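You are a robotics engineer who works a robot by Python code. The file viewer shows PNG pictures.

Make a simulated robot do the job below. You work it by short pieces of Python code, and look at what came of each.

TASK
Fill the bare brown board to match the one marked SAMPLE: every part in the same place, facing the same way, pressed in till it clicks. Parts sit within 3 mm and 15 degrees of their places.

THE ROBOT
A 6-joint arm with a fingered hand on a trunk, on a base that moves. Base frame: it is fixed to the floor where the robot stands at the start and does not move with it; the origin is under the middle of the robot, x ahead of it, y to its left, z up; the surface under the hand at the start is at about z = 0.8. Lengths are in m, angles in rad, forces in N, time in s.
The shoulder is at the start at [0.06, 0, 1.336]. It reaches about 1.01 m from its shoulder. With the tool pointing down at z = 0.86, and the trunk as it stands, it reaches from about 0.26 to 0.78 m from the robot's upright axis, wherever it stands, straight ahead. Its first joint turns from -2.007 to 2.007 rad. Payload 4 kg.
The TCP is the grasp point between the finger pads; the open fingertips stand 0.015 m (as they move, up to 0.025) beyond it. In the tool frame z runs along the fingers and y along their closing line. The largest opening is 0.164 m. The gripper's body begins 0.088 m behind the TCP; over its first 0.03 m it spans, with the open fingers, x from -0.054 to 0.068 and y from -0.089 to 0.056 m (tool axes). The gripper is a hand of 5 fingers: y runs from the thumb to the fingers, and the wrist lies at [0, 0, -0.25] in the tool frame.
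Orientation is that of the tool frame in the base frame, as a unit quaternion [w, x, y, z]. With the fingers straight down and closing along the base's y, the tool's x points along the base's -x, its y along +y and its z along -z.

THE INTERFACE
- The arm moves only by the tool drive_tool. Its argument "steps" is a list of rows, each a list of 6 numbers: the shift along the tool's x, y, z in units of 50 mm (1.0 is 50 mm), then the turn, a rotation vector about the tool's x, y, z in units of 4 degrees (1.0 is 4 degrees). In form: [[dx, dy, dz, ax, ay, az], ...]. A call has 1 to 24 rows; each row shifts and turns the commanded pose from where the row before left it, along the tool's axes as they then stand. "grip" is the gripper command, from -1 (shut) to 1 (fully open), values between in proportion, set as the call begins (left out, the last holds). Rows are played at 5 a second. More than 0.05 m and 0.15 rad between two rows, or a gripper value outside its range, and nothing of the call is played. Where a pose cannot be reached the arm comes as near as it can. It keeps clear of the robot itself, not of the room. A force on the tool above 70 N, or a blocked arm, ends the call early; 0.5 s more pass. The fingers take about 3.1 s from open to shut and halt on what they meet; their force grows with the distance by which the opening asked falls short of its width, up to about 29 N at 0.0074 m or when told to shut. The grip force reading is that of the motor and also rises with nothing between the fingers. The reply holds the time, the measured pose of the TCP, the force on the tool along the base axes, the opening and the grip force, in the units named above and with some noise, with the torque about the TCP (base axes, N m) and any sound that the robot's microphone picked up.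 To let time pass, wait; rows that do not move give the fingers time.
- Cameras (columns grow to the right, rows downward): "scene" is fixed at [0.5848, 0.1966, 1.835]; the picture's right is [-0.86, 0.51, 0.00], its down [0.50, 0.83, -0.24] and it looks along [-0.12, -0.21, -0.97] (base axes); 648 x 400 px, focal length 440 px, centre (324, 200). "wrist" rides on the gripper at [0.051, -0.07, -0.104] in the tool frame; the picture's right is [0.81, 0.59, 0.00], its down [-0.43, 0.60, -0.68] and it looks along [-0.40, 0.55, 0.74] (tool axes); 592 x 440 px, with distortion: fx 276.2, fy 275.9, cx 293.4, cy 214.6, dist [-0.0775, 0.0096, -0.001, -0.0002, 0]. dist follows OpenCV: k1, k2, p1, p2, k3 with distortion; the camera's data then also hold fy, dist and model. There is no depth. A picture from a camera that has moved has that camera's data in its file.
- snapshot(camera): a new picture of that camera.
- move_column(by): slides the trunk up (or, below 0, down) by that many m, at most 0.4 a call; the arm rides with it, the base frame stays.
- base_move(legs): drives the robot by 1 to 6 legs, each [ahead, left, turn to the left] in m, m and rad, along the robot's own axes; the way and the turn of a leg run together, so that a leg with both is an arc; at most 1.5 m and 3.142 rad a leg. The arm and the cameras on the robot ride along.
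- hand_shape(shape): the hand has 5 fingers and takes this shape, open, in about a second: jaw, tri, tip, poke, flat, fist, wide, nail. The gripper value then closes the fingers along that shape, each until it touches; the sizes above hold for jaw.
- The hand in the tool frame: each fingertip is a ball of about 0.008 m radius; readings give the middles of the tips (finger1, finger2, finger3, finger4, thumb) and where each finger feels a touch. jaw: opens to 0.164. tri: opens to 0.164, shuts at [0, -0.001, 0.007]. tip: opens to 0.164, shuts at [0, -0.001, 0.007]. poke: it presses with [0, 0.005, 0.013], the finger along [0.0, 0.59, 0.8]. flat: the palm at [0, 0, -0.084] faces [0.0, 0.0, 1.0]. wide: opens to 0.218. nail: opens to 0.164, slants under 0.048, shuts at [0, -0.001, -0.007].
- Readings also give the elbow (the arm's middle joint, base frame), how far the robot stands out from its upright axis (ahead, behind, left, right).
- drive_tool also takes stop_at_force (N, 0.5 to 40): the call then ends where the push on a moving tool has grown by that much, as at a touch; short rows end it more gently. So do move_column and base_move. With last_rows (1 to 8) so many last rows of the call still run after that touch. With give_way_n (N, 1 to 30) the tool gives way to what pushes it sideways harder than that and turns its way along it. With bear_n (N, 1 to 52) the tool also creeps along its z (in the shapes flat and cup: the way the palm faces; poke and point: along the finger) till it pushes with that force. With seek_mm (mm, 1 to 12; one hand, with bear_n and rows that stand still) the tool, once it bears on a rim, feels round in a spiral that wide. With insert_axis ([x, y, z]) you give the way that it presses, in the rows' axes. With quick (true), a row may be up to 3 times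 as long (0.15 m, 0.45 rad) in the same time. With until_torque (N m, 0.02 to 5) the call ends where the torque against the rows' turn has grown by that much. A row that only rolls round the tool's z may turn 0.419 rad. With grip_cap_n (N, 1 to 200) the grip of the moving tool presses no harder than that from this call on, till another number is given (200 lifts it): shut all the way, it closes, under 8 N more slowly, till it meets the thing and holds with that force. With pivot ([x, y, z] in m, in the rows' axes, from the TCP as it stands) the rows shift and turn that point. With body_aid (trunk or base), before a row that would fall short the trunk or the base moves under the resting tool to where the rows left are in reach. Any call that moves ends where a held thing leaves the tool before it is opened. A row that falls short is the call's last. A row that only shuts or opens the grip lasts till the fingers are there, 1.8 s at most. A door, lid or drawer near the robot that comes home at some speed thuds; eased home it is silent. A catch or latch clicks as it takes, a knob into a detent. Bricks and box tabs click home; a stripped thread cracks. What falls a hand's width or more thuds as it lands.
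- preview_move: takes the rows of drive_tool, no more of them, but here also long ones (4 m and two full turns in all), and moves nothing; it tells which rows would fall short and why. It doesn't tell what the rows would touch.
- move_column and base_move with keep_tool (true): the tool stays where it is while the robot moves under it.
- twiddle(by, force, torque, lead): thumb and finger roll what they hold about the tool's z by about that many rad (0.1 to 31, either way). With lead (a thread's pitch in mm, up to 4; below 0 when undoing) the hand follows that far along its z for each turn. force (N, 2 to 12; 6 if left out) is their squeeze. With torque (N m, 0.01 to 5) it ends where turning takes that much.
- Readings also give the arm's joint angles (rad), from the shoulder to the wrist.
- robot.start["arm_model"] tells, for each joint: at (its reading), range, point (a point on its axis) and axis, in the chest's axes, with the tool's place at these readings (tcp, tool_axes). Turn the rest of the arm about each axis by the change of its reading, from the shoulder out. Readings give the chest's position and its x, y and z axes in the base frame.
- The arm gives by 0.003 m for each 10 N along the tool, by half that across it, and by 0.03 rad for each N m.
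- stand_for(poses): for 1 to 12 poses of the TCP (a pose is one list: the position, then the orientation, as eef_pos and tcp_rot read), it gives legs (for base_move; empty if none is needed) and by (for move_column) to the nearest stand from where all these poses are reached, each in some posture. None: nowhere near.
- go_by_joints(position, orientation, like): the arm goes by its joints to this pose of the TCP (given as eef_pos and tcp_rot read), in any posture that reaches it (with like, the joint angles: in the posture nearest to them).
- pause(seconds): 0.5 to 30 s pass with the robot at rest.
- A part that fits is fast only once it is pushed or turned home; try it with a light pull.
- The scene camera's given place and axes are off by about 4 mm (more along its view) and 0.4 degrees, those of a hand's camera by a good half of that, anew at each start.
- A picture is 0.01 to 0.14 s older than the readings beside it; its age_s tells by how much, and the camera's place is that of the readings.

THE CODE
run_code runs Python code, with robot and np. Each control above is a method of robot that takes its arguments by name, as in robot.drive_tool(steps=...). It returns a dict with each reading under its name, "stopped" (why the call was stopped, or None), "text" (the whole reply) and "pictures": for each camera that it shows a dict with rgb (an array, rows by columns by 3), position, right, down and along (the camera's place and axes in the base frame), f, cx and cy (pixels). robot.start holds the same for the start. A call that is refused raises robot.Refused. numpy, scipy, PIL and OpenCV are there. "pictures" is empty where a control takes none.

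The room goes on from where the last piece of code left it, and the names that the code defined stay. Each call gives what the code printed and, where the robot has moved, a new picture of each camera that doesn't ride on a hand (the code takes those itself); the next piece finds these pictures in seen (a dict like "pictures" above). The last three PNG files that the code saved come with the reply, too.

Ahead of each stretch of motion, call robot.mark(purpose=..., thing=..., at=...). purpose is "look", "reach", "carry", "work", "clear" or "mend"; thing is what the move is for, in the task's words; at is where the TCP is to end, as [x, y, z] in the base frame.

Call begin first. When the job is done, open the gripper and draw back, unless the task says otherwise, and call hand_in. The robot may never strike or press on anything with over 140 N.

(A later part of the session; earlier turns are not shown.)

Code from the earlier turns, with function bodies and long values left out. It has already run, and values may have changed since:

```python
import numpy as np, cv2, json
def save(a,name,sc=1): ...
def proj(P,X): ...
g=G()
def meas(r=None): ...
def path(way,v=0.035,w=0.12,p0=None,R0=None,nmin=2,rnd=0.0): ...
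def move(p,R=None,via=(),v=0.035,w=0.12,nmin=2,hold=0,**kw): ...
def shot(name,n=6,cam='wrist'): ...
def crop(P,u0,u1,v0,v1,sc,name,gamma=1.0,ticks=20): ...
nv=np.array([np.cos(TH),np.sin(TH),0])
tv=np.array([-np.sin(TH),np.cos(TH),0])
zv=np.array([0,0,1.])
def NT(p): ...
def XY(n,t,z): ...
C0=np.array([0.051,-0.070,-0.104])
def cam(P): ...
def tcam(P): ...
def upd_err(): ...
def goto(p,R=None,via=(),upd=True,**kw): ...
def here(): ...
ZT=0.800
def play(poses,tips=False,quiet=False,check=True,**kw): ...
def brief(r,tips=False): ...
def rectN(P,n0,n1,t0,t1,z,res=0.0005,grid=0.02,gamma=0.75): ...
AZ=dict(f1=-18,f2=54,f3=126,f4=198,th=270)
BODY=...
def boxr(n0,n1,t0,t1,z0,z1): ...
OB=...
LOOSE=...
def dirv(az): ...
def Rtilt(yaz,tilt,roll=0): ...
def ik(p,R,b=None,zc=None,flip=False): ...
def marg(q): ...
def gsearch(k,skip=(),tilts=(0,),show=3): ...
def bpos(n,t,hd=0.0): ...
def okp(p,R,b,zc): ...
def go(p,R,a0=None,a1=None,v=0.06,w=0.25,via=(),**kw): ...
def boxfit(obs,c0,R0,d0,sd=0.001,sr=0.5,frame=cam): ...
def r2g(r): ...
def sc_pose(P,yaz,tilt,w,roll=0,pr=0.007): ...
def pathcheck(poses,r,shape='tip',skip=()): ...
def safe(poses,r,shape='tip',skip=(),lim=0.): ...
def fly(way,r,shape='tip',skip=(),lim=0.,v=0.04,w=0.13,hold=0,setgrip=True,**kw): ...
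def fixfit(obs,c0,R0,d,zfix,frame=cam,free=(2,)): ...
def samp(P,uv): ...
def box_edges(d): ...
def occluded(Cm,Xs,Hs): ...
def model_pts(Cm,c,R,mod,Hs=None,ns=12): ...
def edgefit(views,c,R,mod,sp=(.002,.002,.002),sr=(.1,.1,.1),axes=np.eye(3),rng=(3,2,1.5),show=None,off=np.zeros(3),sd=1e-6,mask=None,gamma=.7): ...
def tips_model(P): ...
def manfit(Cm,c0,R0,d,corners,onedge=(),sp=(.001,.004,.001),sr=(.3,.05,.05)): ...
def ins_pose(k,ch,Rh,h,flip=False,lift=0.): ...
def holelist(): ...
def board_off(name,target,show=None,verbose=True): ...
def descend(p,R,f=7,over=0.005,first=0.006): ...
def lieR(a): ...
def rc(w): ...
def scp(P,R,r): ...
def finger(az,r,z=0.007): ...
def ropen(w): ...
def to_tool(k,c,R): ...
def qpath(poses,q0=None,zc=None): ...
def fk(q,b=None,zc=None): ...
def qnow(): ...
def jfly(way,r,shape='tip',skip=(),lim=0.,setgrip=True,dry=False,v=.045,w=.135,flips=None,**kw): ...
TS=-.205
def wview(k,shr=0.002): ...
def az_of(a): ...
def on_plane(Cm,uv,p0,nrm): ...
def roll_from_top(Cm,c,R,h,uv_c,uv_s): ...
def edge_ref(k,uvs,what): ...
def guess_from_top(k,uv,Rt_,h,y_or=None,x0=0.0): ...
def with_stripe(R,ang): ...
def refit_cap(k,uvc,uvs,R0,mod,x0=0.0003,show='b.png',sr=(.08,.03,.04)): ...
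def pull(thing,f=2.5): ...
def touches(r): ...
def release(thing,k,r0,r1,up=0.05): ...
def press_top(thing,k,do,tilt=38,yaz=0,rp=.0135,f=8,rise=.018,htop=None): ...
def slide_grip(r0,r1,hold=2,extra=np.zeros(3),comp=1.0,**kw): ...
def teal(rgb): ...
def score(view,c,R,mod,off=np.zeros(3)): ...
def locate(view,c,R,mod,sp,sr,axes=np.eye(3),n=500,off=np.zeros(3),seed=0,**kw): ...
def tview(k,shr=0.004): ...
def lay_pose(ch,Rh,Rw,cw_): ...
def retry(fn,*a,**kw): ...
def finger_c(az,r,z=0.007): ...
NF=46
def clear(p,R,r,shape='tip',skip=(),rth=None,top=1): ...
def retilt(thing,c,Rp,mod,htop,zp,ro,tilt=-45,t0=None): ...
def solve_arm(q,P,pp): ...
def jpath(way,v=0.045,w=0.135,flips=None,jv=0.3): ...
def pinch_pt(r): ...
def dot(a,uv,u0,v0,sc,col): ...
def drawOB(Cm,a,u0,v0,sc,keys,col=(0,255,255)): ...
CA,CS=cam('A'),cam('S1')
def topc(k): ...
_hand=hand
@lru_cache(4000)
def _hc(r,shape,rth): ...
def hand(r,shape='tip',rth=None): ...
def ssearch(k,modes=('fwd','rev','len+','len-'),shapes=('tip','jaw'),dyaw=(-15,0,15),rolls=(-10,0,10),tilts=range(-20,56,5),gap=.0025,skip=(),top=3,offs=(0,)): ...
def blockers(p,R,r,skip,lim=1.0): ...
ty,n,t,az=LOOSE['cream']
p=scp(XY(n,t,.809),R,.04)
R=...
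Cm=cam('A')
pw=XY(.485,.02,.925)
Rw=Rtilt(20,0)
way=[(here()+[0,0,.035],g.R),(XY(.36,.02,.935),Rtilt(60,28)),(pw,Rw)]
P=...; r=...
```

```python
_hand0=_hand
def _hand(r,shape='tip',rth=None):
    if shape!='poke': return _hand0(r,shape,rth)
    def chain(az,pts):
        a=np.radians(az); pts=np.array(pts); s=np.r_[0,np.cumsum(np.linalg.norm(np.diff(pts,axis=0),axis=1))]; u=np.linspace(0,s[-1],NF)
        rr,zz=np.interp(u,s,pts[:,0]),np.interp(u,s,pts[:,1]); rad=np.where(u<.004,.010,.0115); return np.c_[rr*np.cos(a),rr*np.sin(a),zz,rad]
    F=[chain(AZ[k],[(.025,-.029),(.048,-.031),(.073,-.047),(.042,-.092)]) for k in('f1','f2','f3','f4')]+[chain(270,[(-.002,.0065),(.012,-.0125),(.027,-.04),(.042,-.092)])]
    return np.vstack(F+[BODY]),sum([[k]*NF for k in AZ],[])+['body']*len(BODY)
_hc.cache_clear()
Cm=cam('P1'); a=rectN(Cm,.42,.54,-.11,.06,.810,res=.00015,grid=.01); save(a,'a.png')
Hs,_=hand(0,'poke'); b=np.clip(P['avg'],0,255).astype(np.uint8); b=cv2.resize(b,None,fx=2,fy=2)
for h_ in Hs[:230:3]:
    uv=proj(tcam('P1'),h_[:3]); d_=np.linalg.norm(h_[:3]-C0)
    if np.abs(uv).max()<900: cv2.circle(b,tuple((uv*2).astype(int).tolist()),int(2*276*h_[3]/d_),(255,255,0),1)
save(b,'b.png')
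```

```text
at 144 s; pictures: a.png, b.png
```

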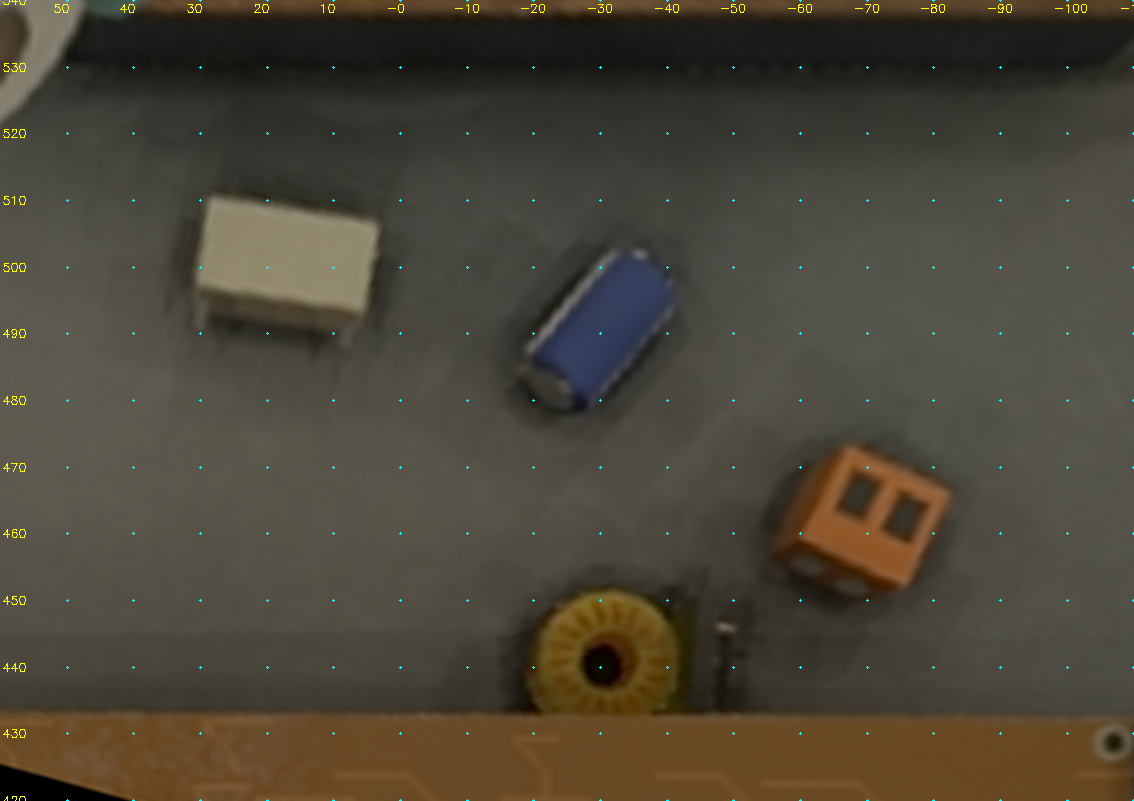

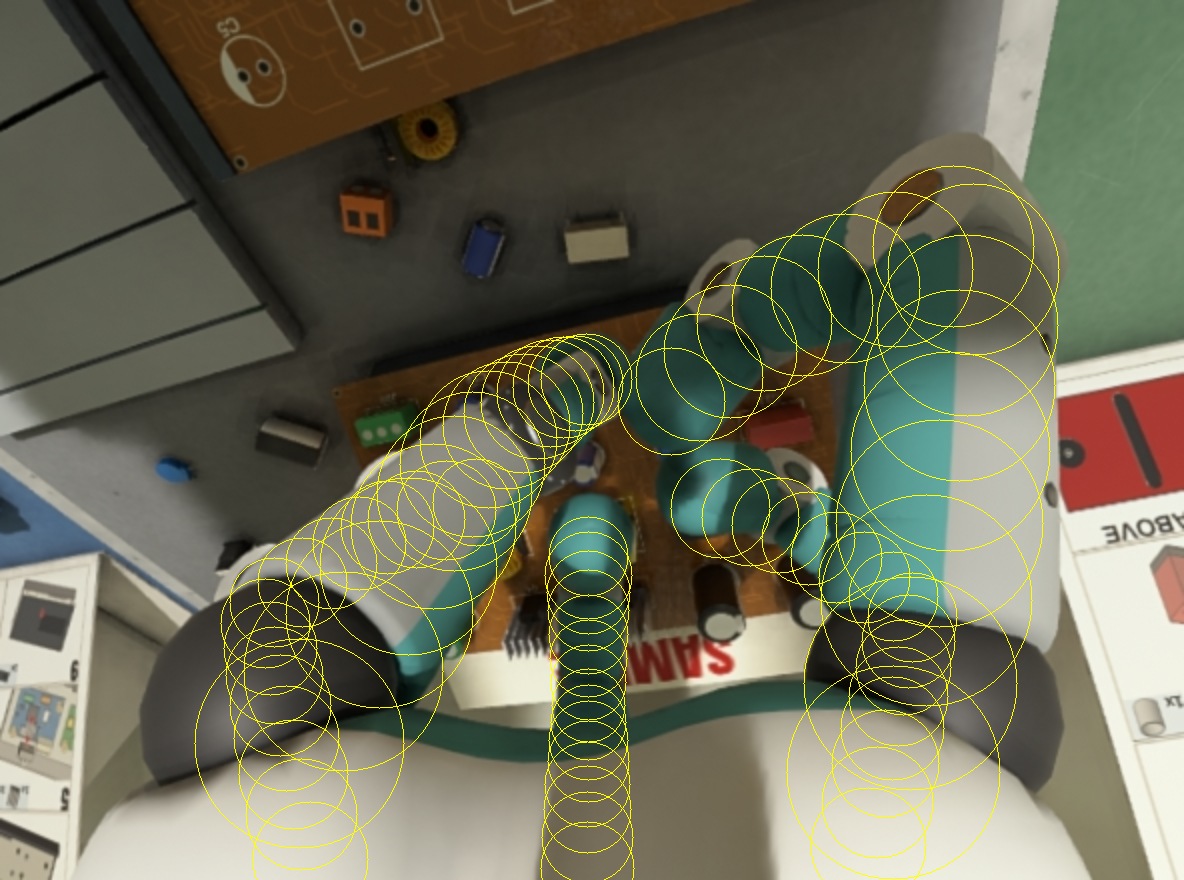

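```python
TP=np.array([0,.002,.0065])
def pk(P,R): return np.array(P)-R@TP
for yaz in(-20,0,20):
    print(yaz,[(tl,clear(pk(XY(.502,.017,.819),Rtilt(yaz,tl)),Rtilt(yaz,tl),0,'poke',skip=('lcream','table'))) for tl in(-20,-15,-10,-5)])
R=Rtilt(0,-13)
print([(t_,clear(pk(XY(n_,t_,.819),R),R,0,'poke',skip=('lcream','table'))) for n_,t_ in[(.5,.04),(.5,.07),(.5,.1),(.5,.13),(.505,.16)]])
# where can the cream be picked
def picktest(P,yaz,tl,w,skip=(),gap=.003):
    R=Rtilt(yaz,tl); r1=rc(w+2*gap); p=scp(P,R,r1); return clear(p,R,r1,skip=skip+('table',)),round(marg(ik(p,R)),2)
for n_,t_ in[(.48,.15),(.49,.165),(.50,.165),(.51,.17),(.49,.18)]:
    print(n_,t_,[picktest(XY(n_,t_,.809),yz,35,.026,('lcream',)) for yz in(-25,-9,10)])
```

```text
-20 [(-20, (7.5, 'holder', 'f4')), (-15, (10.9, 'sF17', 'f2')), (-10, (7.1, 'sF17', 'f2')), (-5, (2.8, 'sV12', 'f2'))]
0 [(-20, (15.0, 'sK18', 'f3')), (-15, (11.3, 'sK18', 'f3')), (-10, (7.6, 'sK18', 'f3')), (-5, (3.4, 'sK18', 'f3'))]
20 [(-20, (7.5, 'holder', 'f1')), (-15, (7.9, 'sK18', 'f3')), (-10, (4.2, 'sK18', 'f3')), (-5, (0.5, 'sK18', 'f3'))]
[(0.04, (10.9, 'sJ16', 'f2')), (0.07, (13.9, 'sF17', 'f3')), (0.1, (10.8, 'sJ16', 'f3')), (0.13, (16.4, 'sJ16', 'f3')), (0.16, (28.3, 'holder', 'th'))]
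0.48 0.15 [((11.6, 'holder', 'f4'), np.float64(0.41)), ((0.6, 'holder', 'th'), np.float64(0.33)), ((-13.4, 'card2', 'body'), np.float64(0.28))]
0.49 0.165 [((11.6, 'holder', 'f4'), np.float64(0.38)), ((-8.4, 'card2', 'body'), np.float64(0.3)), ((-23.4, 'card2', 'body'), np.float64(0.24))]
0.5 0.165 [((7.6, 'sample', 'f3'), np.float64(0.36)), ((-8.6, 'card2', 'body'), np.float64(0.27)), ((-33.4, 'card2', 'body'), np.float64(0.21))]
0.51 0.17 [((8.9, 'sample', 'f3'), np.float64(0.33)), ((-16.4, 'card2', 'body'), np.float64(0.24)), ((-43.4, 'card2', 'body'), np.float64(0.17))]
0.49 0.18 [((11.6, 'holder', 'f4'), np.float64(0.38)), ((-18.2, 'card2', 'body'), np.float64(0.29)), ((-32.6, 'card2', 'body'), np.float64(0.22))]
at 144 s; pictures: none, as the robot has not moved
```

```python
R=Rtilt(0,-15); Pc=XY(.502,.017,.810+.009)
robot.mark(purpose='reach',thing='cream film capacitor',at=list(pk(Pc,R)))
r=fly([(pk(Pc+[0,0,.03],R),R),(pk(Pc+[0,0,.006],R),R)],0,'poke',skip=('lcream',),setgrip=False,v=.025)
P=shot('P2',4)
r=goto(pk(Pc-[0,0,.005],R),R,v=.0025,stop_at_force=2,upd=False); print(NT(meas()[0]+R@TP))
P3=shot('P3',4); save(np.hstack([crop(P,230,370,130,250,5,None,.7,10),crop(P3,230,370,130,250,5,None,.7,10)]),'a.png')
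```

```text
clearance 16.5 ('table', 'th') 5 / 6
Traceback (most recent call last):
  File "code110", line 3, in <module>
    r=fly([(pk(Pc+[0,0,.03],R),R),(pk(Pc+[0,0,.006],R),R)],0,'poke',skip=('lcream',),setgrip=False,v=.025)
  File "code39", line 13, in fly
    rr=play(ps,**kw)
  File "code23", line 7, in play
    if 'every row is in reach' not in pv['text']: raise RuntimeError('preview: '+pv['text'])
                                                  ^^^^^^^^^^^^^^^^^^^^^^^^^^^^^^^^^^^^^^^^^^
RuntimeError: preview: would fall short: row 3, 4, 5, 6 (row 3: the arm can't take that pose from this posture; short by 0.005 m and 0.035 rad; another posture of the arm reaches the last pose; with body_aid the robot looks for a place from which the rows are in reach)
fingertips at the last pose, as now bent (base frame): [[0.447, 0.187, 0.857], [0.475, 0.187, 0.864], [0.484, 0.158, 0.865], [0.461, 0.142, 0.858], [0.472, 0.17, 0.825]]
at 144 s; pictures: scene
```

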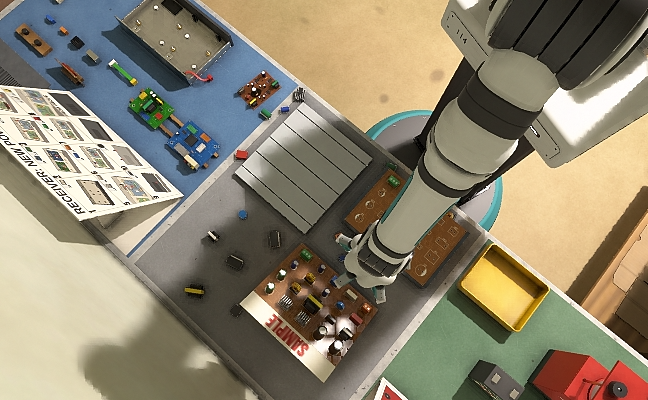

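```python
for tl in(-12,-16,-20):
    for (n_,t_,yz) in[(.502,.017,0),(.497,.06,-3),(.492,.10,-7),(.487,.15,-10)]:
        R_=Rtilt(yz,tl); print(tl,t_,ik(pk(XY(n_,t_,.819),R_),R_).round(2),clear(pk(XY(n_,t_,.819),R_),R_,0,'poke',skip=('lcream','table')))
```

```text
-12 0.017 [-0.41  1.08  0.    1.96  0.2  -0.11 -0.09] (9.1, 'sK18', 'f3')
-12 0.06 [-0.53  1.08  0.    1.95  0.52 -0.11 -0.25] (10.9, 'sJ16', 'f2')
-12 0.1 [-0.63  1.09  0.    1.93  0.92 -0.11 -0.49] (17.1, 'holder', 'th')
-12 0.15 [-0.75  1.1   0.    1.89  1.45 -0.12 -0.85] (11.7, 'holder', 'f4')
-16 0.017 [-0.42  1.09  0.    2.    0.13 -0.22 -0.03] (12.1, 'sK18', 'f3')
-16 0.06 [-0.54  1.09  0.    1.99  0.36 -0.22 -0.08] (14.2, 'sJ16', 'f2')
-16 0.1 [-0.65  1.09  0.    1.97  0.63 -0.21 -0.18] (13.4, 'holder', 'th')
-16 0.15 [-0.77  1.1   0.    1.92  1.01 -0.2  -0.38] (8.1, 'holder', 'f4')
-20 0.017 [-0.42  1.1   0.    2.04  0.12 -0.34 -0.  ] (15.0, 'sK18', 'f3')
-20 0.06 [-0.55  1.1   0.    2.03  0.31 -0.33 -0.02] (13.2, 'holder', 'th')
-20 0.1 [-0.67  1.1   0.    2.    0.54 -0.31 -0.06] (9.3, 'holder', 'f4')
-20 0.15 [-0.8   1.11  0.    1.95  0.84 -0.29 -0.18] (4.3, 'holder', 'f4')
at 144 s; pictures: none, as the robot has not moved
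```

```python
R=Rtilt(0,-16)
robot.mark(purpose='reach',thing='cream film capacitor',at=list(pk(Pc,R)))
r=jfly([(pk(Pc+[0,0,.03],R),R),(pk(Pc+[0,0,.006],R),R)],0,'poke',skip=('lcream',),setgrip=False,v=.025)
P=shot('P2',4)
r=goto(pk(Pc-[0,0,.005],R),R,v=.0025,stop_at_force=2,upd=False); print(NT(meas()[0]+R@TP))
P3=shot('P3',4); save(np.hstack([crop(P,230,370,130,250,5,None,.7,10),crop(P3,230,370,130,250,5,None,.7,10)]),'a.png')
```

```text
clearance 16.5 ('table', 'th') 5 / 6
t 146.3 ntz [0.4978 0.017  0.8299] err [-0.4 -0.1 -0.8] deg [-0.  -0.1  0. ] F [0.3, 0.3, 0.0] w 0.0001 gf 0.0 stop 
t 147.8 ntz [0.4988 0.0172 0.8256] err [ 0.9  0.5 -4.3] deg [-0.1 -0.1  0.1] F [-0.3, -0.2, 0.1] w 0.0001 gf 0.0 stop stopped in row 5: the force on the tool changed by as much a
    touch: [-, -, -, -, [0.0006, 0.0003, 0.0157]]
[0.5026 0.0172 0.8199]
at 148 s; pictures: scene, a.png
```

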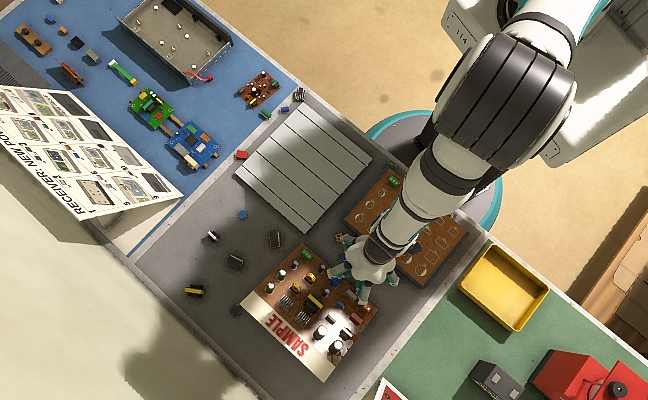

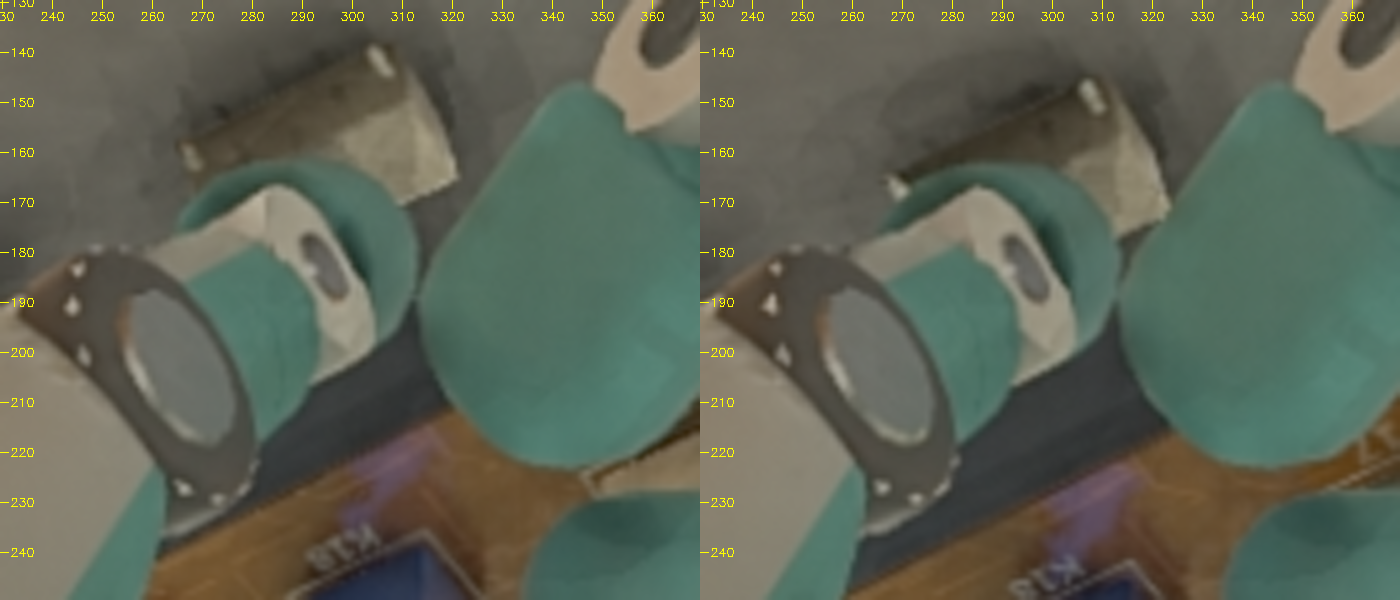

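```python
robot.mark(purpose='carry',thing='cream film capacitor',at=list(pk(XY(.487,.15,.82),R)))
g.p=g.p+[0,0,-.0008]
dn=(g.R.T@np.array([0,0,-1.])).round(4).tolist()
try:
    r=move(g.p+XY(-.003,.03,0)+[0,0,-.0008],v=.008,bear_n=3,insert_axis=dn)
except robot.Refused as e: print(e)
print(r['text'][-400:])
P=shot('P4',4); save(crop(P,230,370,130,250,5,None,.7,10),'a.png')
```

```text
t 149.5 ntz [0.4957 0.0479 0.8245] err [-0.4  0.6  0.5] deg [-0.2 -0.2  0. ] F [-0.9, -0.8, 3.3] w 0.0001 gf 0.1 stop 
    touch: [-, -, -, -, [0.0011, 0.0011, 0.015]]
 [-0.501, 1.084, 0.0, 1.995, 0.244, -0.222, -0.056]
elbow: [0.3323, 0.144, 1.4662]
joints allow a turn about the tool's z of: [3.142, -2.967]
trunk travel left (down, up): [-0.864, 0.126]
robot x, y, heading: [-0.013, -0.0121, 0.0]
stands out: [0.545, 0.326, 0.308, 0.308]
chest position: [-0.0138, -0.0128, 1.3356]
chest axes: [[1.0, -0.0001, -0.0013], [0.0001, 1.0, -0.0016], [0.0013, 0.0016, 1.0]]
at 150 s; pictures: scene, a.png
```

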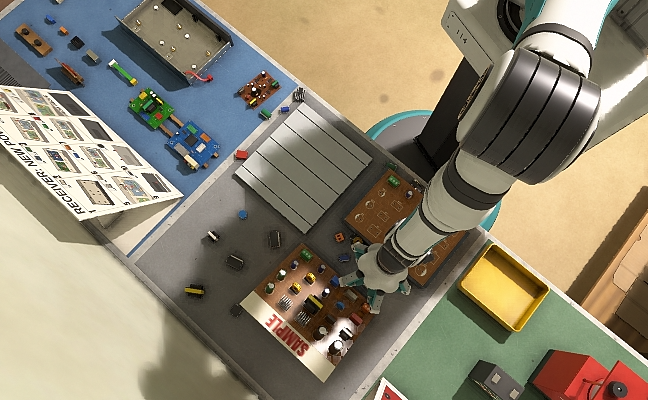

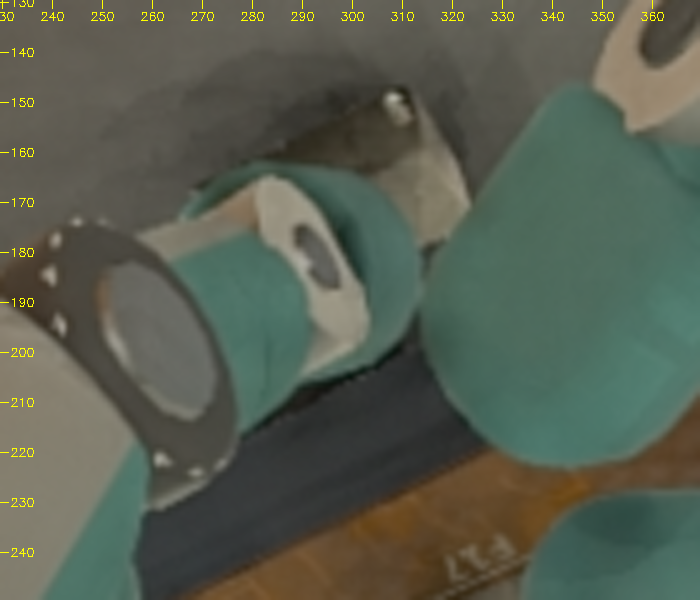

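```python
def drag(P1,R1,f=3,v=.022,via=()):
    upd_err(); z=(here()+g.R@TP)[2]; P1=np.r_[P1[:2],z]
    dn=(g.R.T@np.array([0,0,-1.])).round(4).tolist()
    ps=path([(pk(np.r_[a[:2],z],b)-g.e,b) for a,b in via]+[(pk(P1,R1)-g.e,R1)],v=v,w=.1); safe(ps,0,'poke',tuple(k for k in OB if k[0]=='l')+('table',),0)
    return play(ps,bear_n=f,insert_axis=dn)
R1=Rtilt(-10,-16)
r=drag(XY(.487,.15),R1)
P=shot('P5',4); a=crop(P,230,370,130,250,5,None,.7,10)
robot.mark(purpose='clear',thing='cream film capacitor',at=list(here()+[0,0,.05]))
upd_err()
r=goto(here()+XY(.0,.0,.045),v=.02)
P=shot('P6',6); save(np.hstack([a,crop(P,230,370,80,200,5,None,.7,10)]),'a.png')
save(rectN(cam('P6'),.45,.53,.11,.19,.810,res=.00015,grid=.01),'b.png')
```

```text
Traceback (most recent call last):
  File "code114", line 7, in <module>
    r=drag(XY(.487,.15),R1)
           ~~^^^^^^^^^^
TypeError: XY() missing 1 required positional argument: 'z'
at 150 s; pictures: none, as the robot has not moved
```

```python
r=drag(XY(.487,.15,0),R1)
P=shot('P5',4); a=crop(P,230,370,130,250,5,None,.7,10)
robot.mark(purpose='clear',thing='cream film capacitor',at=list(here()+[0,0,.05]))
upd_err()
r=goto(here()+XY(.0,.0,.045),v=.02)
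P=shot('P6',6); save(np.hstack([a,crop(P,230,370,80,200,5,None,.7,10)]),'a.png')
save(rectN(cam('P6'),.45,.53,.11,.19,.810,res=.00015,grid=.01),'b.png')
```

```text
clearance 7.9 ('holder', 'f4') 6 / 7
t 151.5 ntz [0.4829 0.1511 0.8251] err [-0.6  0.3  0.6] deg [-0.2 -0.3 -0.1] F [0.9, -0.5, 3.3] w 0.0001 gf 0.1 stop 
    touch: [-, -, -, -, [0.0013, -0.0011, 0.0164]]
t 152.6 ntz [0.483  0.1512 0.8688] err [ 0.1  0.1 -1.3] deg [-0.1 -0.1  0.1] F [0.3, -0.2, -0.2] w 0.0001 gf 0.1 stop
at 153 s; pictures: scene, a.png, b.png
```

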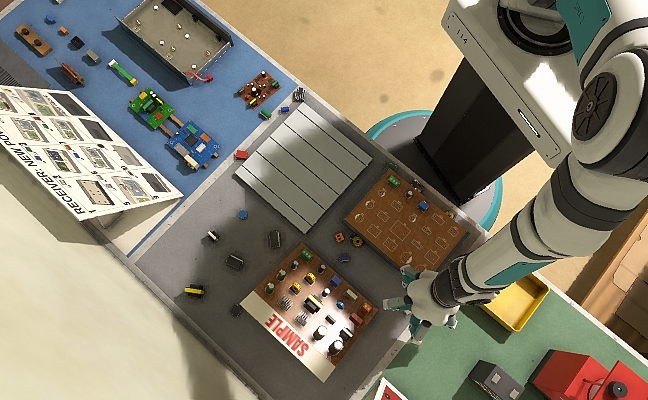

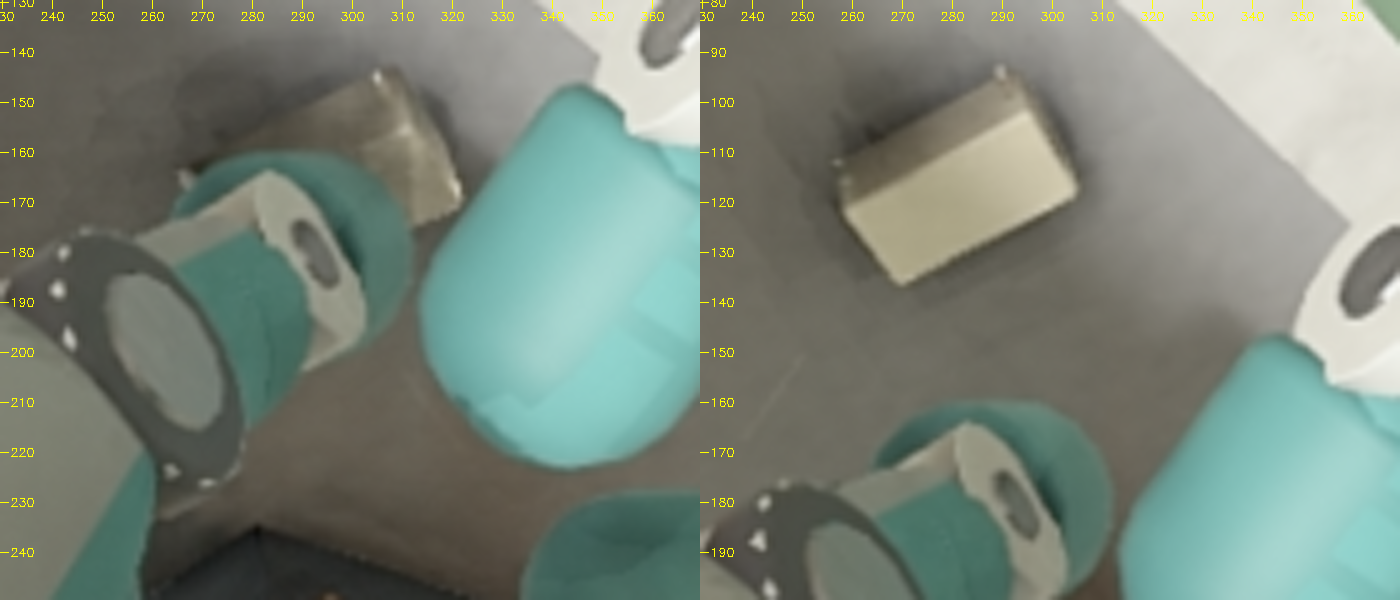

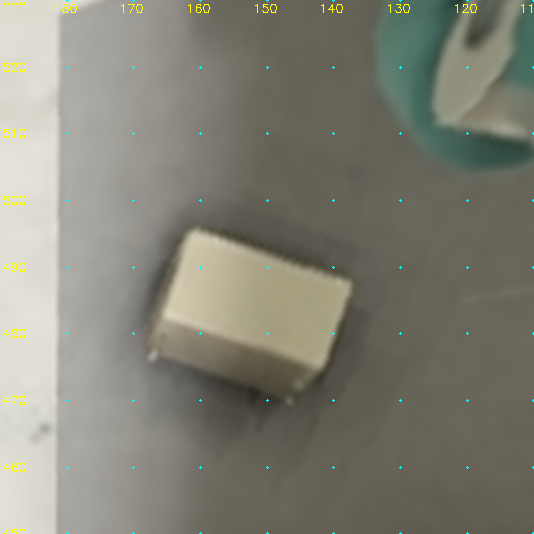

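```python
CR=('box',[.026,.010,.014])
def lieP(n,t,az,th): return XY(n,t,ZT+th/2),lieR(dirv(az))
c,Rp=lieP(.485,.151,161,.010)
AX=np.array([nv,tv,zv]).T
c,Rp=locate(wview('P6'),c,Rp,CR,(.002,.002,.0003),(.005,.005,.08),axes=AX,show='b.png',sd=.001)
print(NT(c),az_of(-Rp[:,2]))
def setl(name,c,Rp,mod): OB['l'+name]=(c,Rp,np.array(mod[1])/2)
setl('cream',c,Rp,CR)
g.r=.09
def pathcheck(poses,r,shape='tip',skip=()):
    r0=getattr(g,'r0',None); out=[]
    for i,(p,R) in enumerate(poses):
        rs=[r] if r0 is None else [r0+np.clip(r-r0,-.0052*j,.0052*j) for j in(max(i-1,0),i+2)]
        out.append((min(clear(p+g.e,R,x,shape,skip) for x in rs),i))
    return min(out)
az=az_of(-Rp[:,2])
for tl in(25,30,35):
    R=Rtilt(az+180,tl); p=scp(np.r_[c[:2],.809],R,.043); print(tl,clear(p,R,.043,top=4),ik(p,R).round(2))
    R=Rtilt(180,tl); p=scp(XY(.225,TS,.809),R,.034); print('  lay',clear(p,R,.034,top=3),ik(p,R).round(2))
Rq=Rtilt(-14,10); pq=XY(.475,.16,.905); print(clear(pq,Rq,.09,top=2))
```

```text
coarse [ 0.8 -0.2  0.1] [-0.   0.   0.9] 29.2
fit d [-0.4  0.5 -0. ] rot [-0.1 -0.  -0.2] sd [0.2 0.2 0.3] [0.3 0.3 0.5] n 92 rms 0.3 dims [25.5  9.  13.8]
[0.4854 0.1513 0.8051] 161.63439238800757
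25 [(2.0, 'table', 'f2'), (2.3, 'lcream', 'f2'), (3.4, 'holder', 'f4'), (19.0, 'sample', 'f3')] [-0.6   1.24  0.    1.5   0.34  0.8   0.32]
  lay [(0.3, 'holder', 'f4'), (2.0, 'table', 'f2'), (12.2, 'bJ20', 'f4')] [ 0.75  1.17  0.    2.4  -0.57 -0.74  2.57]
30 [(2.0, 'table', 'f2'), (2.3, 'lcream', 'f2'), (8.2, 'holder', 'f4'), (14.9, 'sample', 'f3')] [-0.57  1.29  0.    1.41  0.35  0.92  0.3 ]
  lay [(2.0, 'table', 'f2'), (4.6, 'holder', 'f4'), (13.0, 'bJ20', 'f4')] [ 0.84  1.21  0.    2.4  -0.67 -0.82  2.55]
35 [(2.0, 'table', 'f2'), (2.3, 'lcream', 'f2'), (10.1, 'sample', 'f3'), (11.8, 'stand', 'f3')] [-0.55  1.34  0.    1.32  0.36  1.05  0.29]
  lay [(2.0, 'table', 'f2'), (8.4, 'holder', 'f4'), (14.5, 'bJ20', 'f4')] [ 0.94  1.25  0.    2.38 -0.78 -0.88  2.52]
[(30.7, 'sJ16', 'f3'), (38.5, 'sC11', 'f3')]
at 153 s; pictures: b.png
```

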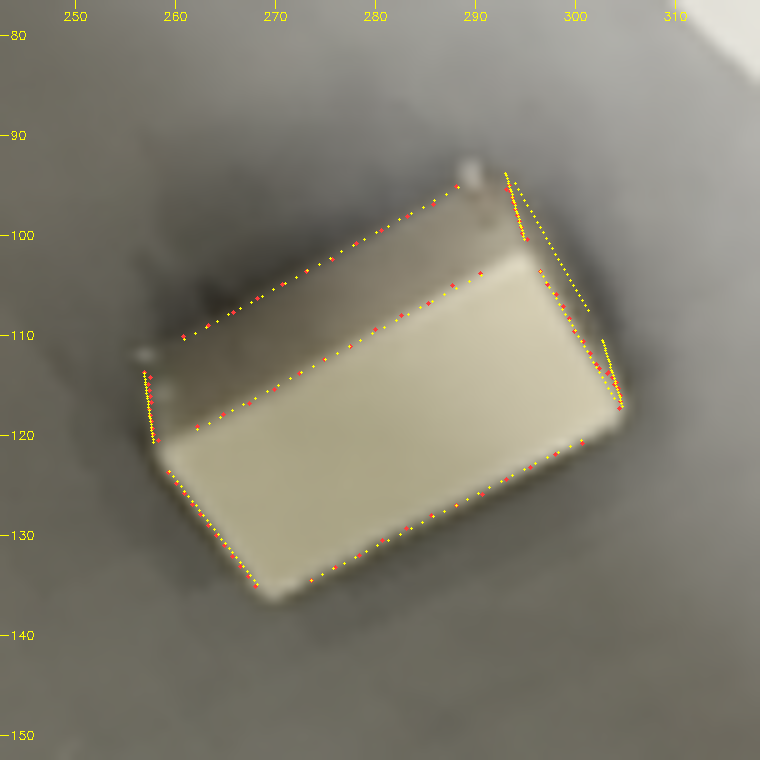

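```python
CR=('box',[.0255,.0095,.0138])
R=Rtilt(az+180,32); ro=.0435; Pk=np.r_[c[:2],.809]; p=scp(Pk,R,ro)
robot.mark(purpose='reach',thing='cream film capacitor',at=list(p))
g.r0=None
r=jfly([(pq,Rq)],0,'poke',setgrip=False)
r=robot.hand_shape(shape='tip'); g.last=r; brief(r,True); upd_err()
g.r0=.09
way=[(p+XY(-.01,0,.06),Rtilt(az+180,22)),(p+[0,0,.022],R),(p+[0,0,.006],R)]
r=jfly(way,ro,skip=('lcream',),v=.012,w=.06); g.r0=None
P=shot('F1',6)
c,Rp=locate(wview('F1'),c,Rp,CR,(.002,.002,.0005),(.005,.005,.03),axes=AX,show='b.png')
print(NT(c),az_of(-Rp[:,2]),NT(pinch_pt(ro)))
save(crop(P,230,410,130,290,5,None,.7,10),'a.png')
```

```text
clearance 41.2 ('holder', 'th') 0 / 7
t 154.9 ntz [0.4752 0.1594 0.9058] err [ 0.3 -0.5  0.8] deg [-0.2 -0.2 -0.2] F [0.3, 0.6, 0.1] w 0.0001 gf 0.0 stop 
t 155.8 ntz [0.4751 0.1594 0.9057] err [-0.1  0.  -0.1] deg [-0.1 -0.2 -0.2] F [0.2, -0.5, -0.7] w 0.1569 gf 0.1 stop 
    tips [[0.1072, -0.0351, -0.0062], [0.0514, 0.069, 0.0069], [-0.0501, 0.07, 0.0074], [-0.1073, -0.0351, -0.006], [0.0003, -0.0889, 0.0068]] q [-0.665, 0.955, 0.0, 1.773, 0.176, 0.562, 0.443]
clearance 5.9 ('table', 'f2') 9 / 10
t 158.3 ntz [0.4604 0.1582 0.8386] err [ 0.2 -1.3 -1. ] deg [-0.2 -0.4  0. ] F [0.3, 0.2, -0.7] w 0.0699 gf 0.1 stop 
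coarse [-0.5 -1.7 -0.2] [-0.  -0.2 -1.1] 27.7
fit d [ 0.4  0.2 -0.5] rot [ 0.4 -0.1  1.4] sd [0.1 0.2 0.6] [0.5 0.3 0.4] n 90 rms 0.35 dims [25.5  9.5 13.8]
[0.4853 0.1499 0.8043] 161.9694931781163 [0.4852 0.15   0.814 ]
at 158 s; pictures: scene, b.png, a.png
```

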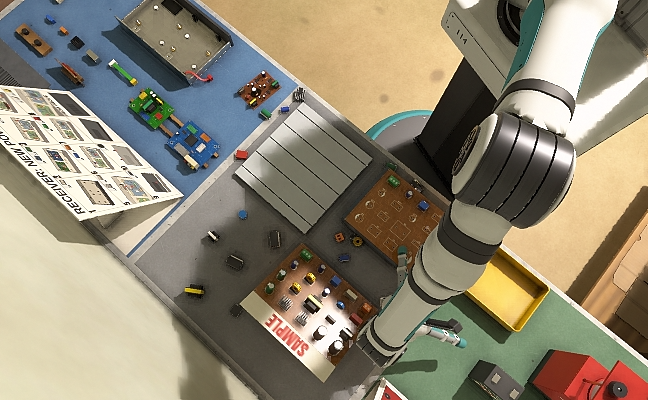

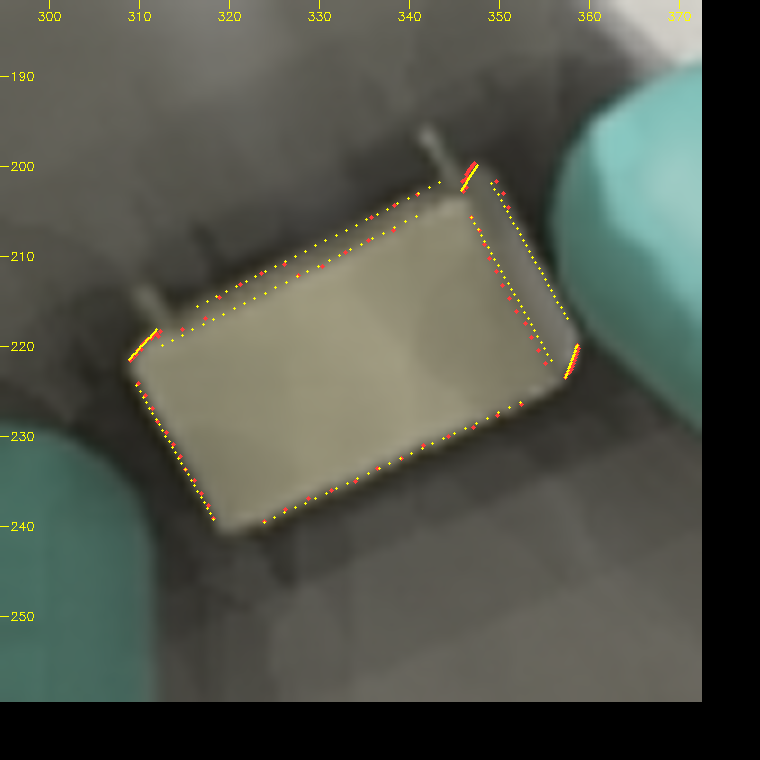

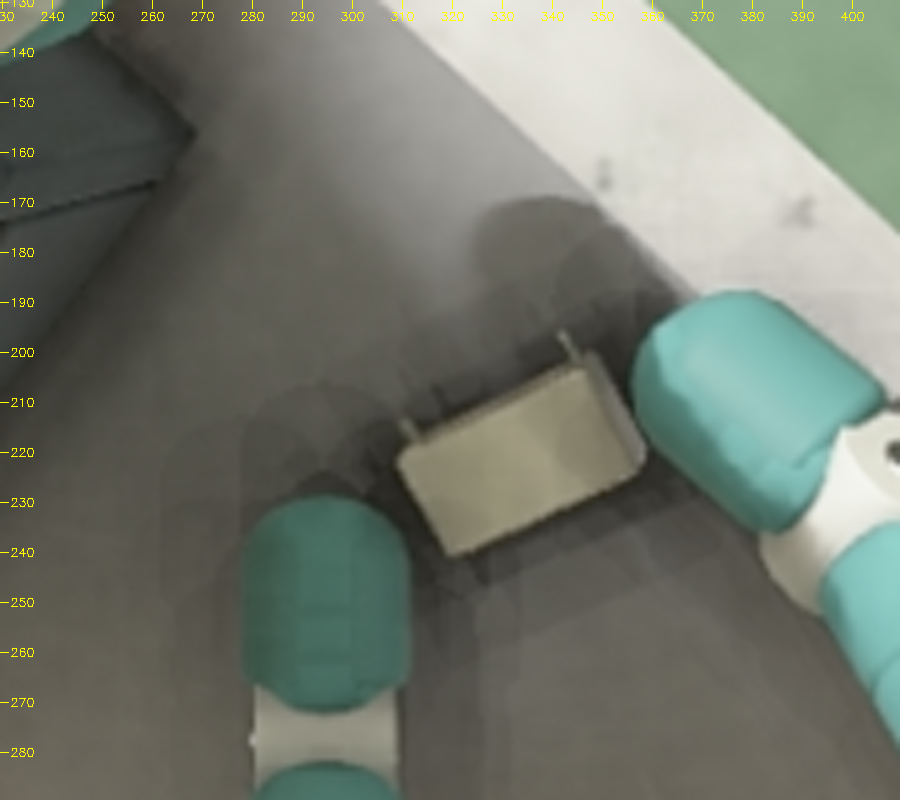

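```python
def touchdown(P,R,r,f=1.8,over=.003):
    rr=goto(scp(np.array(P)-[0,0,over],R,r),R,v=.003,stop_at_force=f,upd=False)
    if rr['stopped']: g.R=R
    else: upd_err()
    print('pinch pt',NT(pinch_pt(r))); return rr
r=touchdown(np.r_[c[:2],.8085],R,ro)
rl=rc(.0255)-.003
r=slide_grip(ro,rl,hold=2,extra=np.array([0,0,.0004]))
P=shot('F2',4)
robot.mark(purpose='carry',thing='cream film capacitor',at=list(XY(.225,TS,.83)))
r=retry(goto,here()+[0,0,.025],v=.01)
P2=shot('F3',4); save(np.hstack([crop(P,260,400,150,270,5,None,.7,10),crop(P2,260,400,150,270,5,None,.7,10)]),'a.png'); print(r['fingertips'])
```

```text
t 160.0 ntz [0.4605 0.158  0.8333] err [ 0.2 -0.2 -5.3] deg [-0.2 -0.6  0. ] F [0.3, -0.6, 1.3] w 0.0704 gf 0.0 stop stopped in row 5: the force on the tool changed by as much a
    touch: [-, [0.0207, 0.0373, 0.0159], -, -, -]
pinch pt [0.4853 0.1497 0.8087]
t 161.4 ntz [0.4682 0.1569 0.8279] err [-0.1  1.4 -1. ] deg [-0.1 -0.5  0.2] F [1.2, 0.8, 0.1] w 0.0478 gf 0.0 stop 
    mean force: [0.14, -0.03, 0.68]
    touch: [-, [0.0133, 0.0257, 0.0074], [-0.0127, 0.0271, 0.0091], -, -]
t 162.9 ntz [0.4675 0.1562 0.8509] err [-0.5  0.5 -3. ] deg [-0.1 -0.5  0.2] F [0.1, -0.1, -1.1] w 0.0485 gf 0.0 stop 
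    touch: [-, [0.0126, 0.0267, 0.0072], [-0.013, 0.0269, 0.0067], -, -]
[[0.1107, -0.0359, -0.009], [0.0188, 0.0264, 0.0073], [-0.0191, 0.0271, 0.0071], [-0.1113, -0.0364, -0.0091], [0.0005, -0.0319, 0.0071]]
at 163 s; pictures: scene, a.png
```

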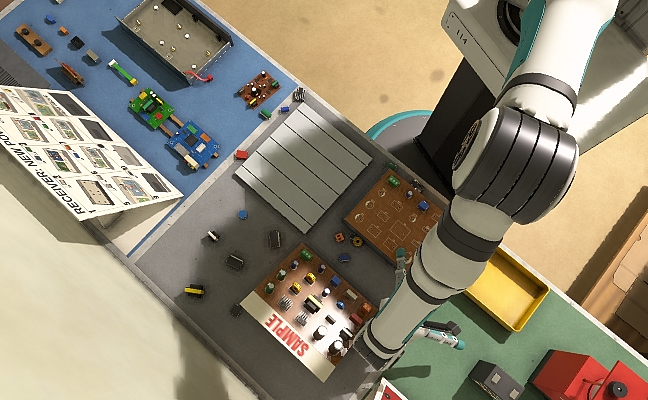

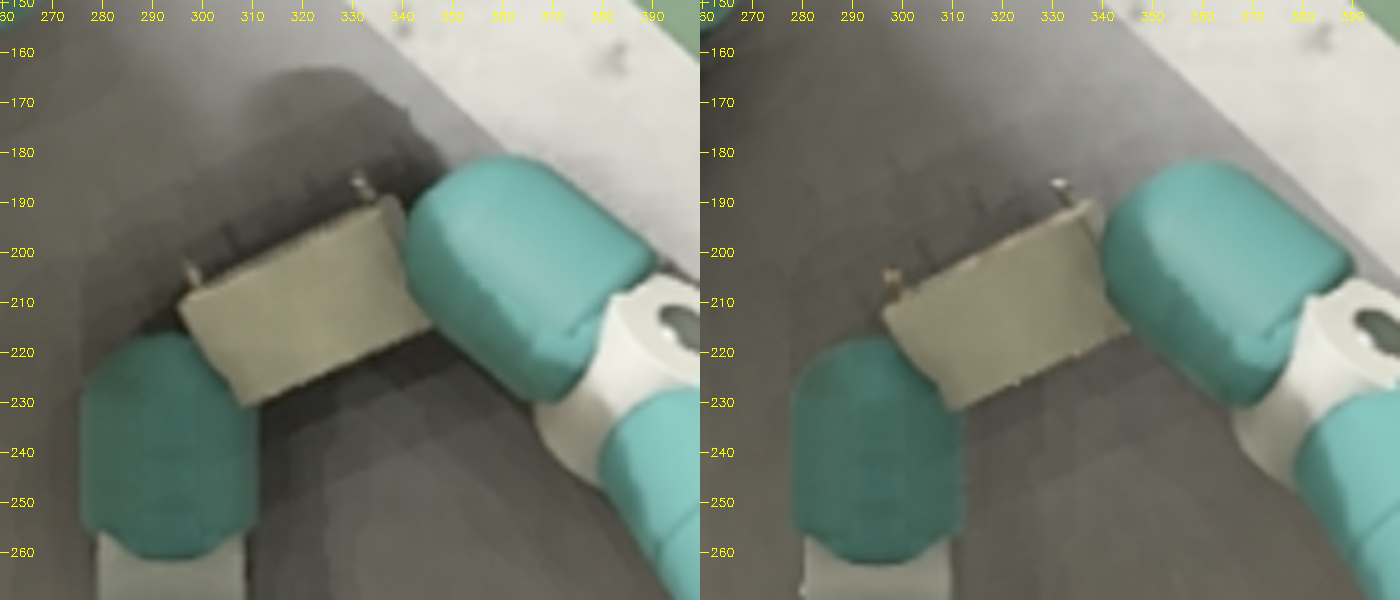

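```python
del OB['lcream']
ch,Rh=to_tool('F2',c,Rp); ch,Rh=locate(tview('F3',.002),ch,Rh,CR,(.001,.002,.001),(.08,.03,.03),show='b.png'); print(ch,Rh.round(2))
pl,Rl=lay_pose(ch,Rh,lieR(nv),XY(.2255,TS,ZT+.00475)); print(NT(pl),az_of(Rl[:,1]),np.degrees(np.arcsin(-Rl[2,1])))
Rl=Rtilt(180,32); pl=XY(.2255,TS,ZT+.00475)-Rl@ch
way=[(XY(.45,.13,.915),Rtilt(-30,26)),(XY(.38,-.05,.925),Rtilt(-90,14)),(XY(.28,-.19,.89),Rtilt(-155,24)),(pl+[0,0,.025],Rl),(pl+[0,0,.005],Rl)]
print([ik(a,b).round(2) for a,b in way])
ps=jfly(way,rl,dry=True)
```

```text
coarse [ 1.2 -1.7  1.5] [2.4 0.7 0.6] 26.4
fit d [0.6 0.4 0.1] rot [1.  0.4 0.3] sd [0.4 0.7 0.7] [3.4 1.2 1.1] n 24 rms 0.39 dims [25.5  9.5 13.8]
[0.0006 0.0268 0.012 ] [[ 1.   -0.02 -0.02]
 [ 0.01 -0.47  0.88]
 [-0.02 -0.88 -0.47]]
[ 0.2433 -0.2045  0.8281] -179.57529382280973 28.355049607523313
[array([-0.51,  1.  ,  0.  ,  1.73,  0.41,  0.81,  0.37]), array([-0.06,  0.75,  0.  ,  2.28,  0.98,  0.29,  0.36]), array([ 0.64,  0.91,  0.  ,  2.45, -0.99, -0.5 ,  2.7 ]), array([ 0.89,  1.14,  0.  ,  2.46, -0.73, -0.83,  2.54]), array([ 0.89,  1.21,  0.  ,  2.41, -0.72, -0.84,  2.53])]
clearance 7.4 ('table', 'f2') 25 / 26
every row is in reach
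fingertips at the last pose, as now bent (base frame): [[0.367, -0.207, 0.892], [0.29, -0.139, 0.847], [0.274, -0.105, 0.846], [0.28, -0.002, 0.893], [0.328, -0.102, 0.877]] 26
at 163 s; pictures: scene, b.png
```

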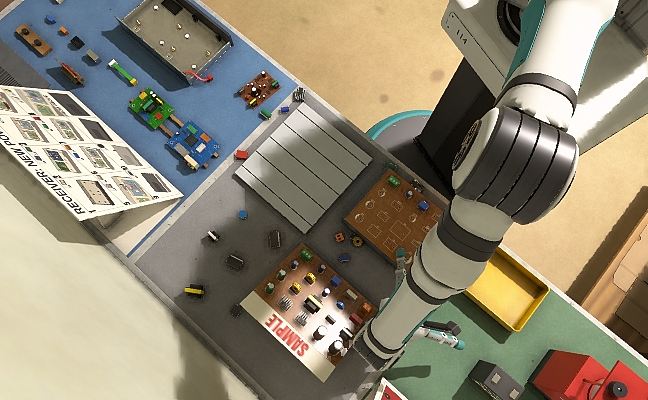

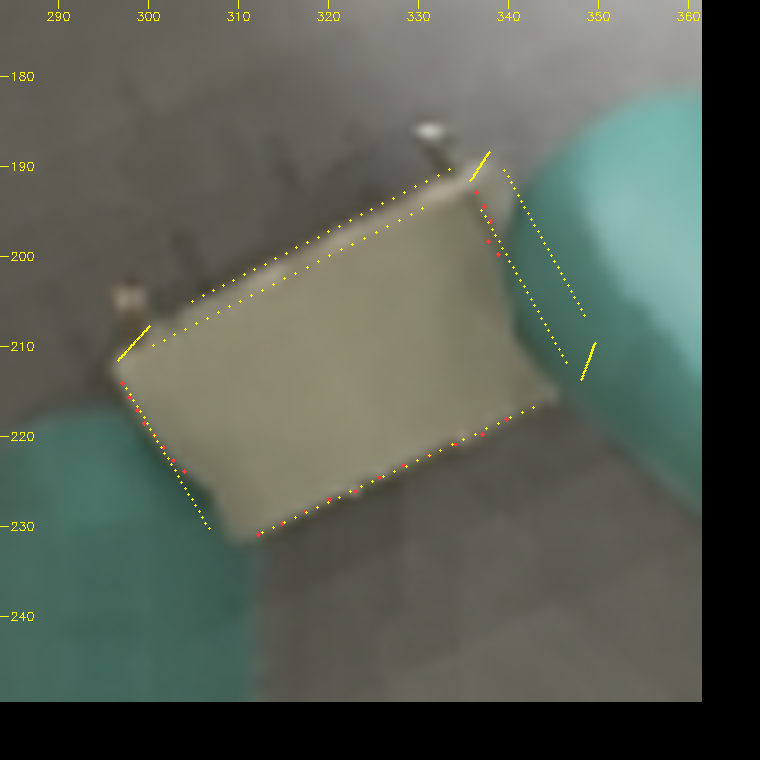

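```python
way=[(XY(.45,.13,.915),Rtilt(-30,26)),(XY(.38,-.05,.925),Rtilt(-90,14)),(XY(.28,-.19,.885),Rtilt(-155,24)),(pl+[0,0,.005],Rl)]
r=jfly(way,rl,setgrip=False,v=.047,w=.142)
P=shot('F4',6); a=crop(P,230,410,130,290,5,None,.7,10)
def drawline(a,Cm,X,u0,v0,sc,col=(255,0,0)):
    uv=(proj(Cm,X)-[u0,v0]+.5)*sc; cv2.polylines(a,[uv.astype(np.int32)],False,col,1); return a
edge=np.array([XY(.215,t_,ZT) for t_ in np.linspace(TS-.05,TS+.05,20)])
drawline(a,cam('F4'),edge,230,130,5); save(a,'a.png')
```

```text
clearance 7.4 ('table', 'f2') 24 / 25
t 169.6 ntz [ 0.2418 -0.202   0.8374] err [-0.7  2.3  3.2] deg [-0.4  0.   0.1] F [-0.1, -0.1, -0.1] w 0.049 gf 0.1 stop 
    touch: [-, [0.013, 0.026, 0.0058], [-0.0123, 0.0265, 0.0064], -, -]
at 170 s; pictures: scene, a.png
```

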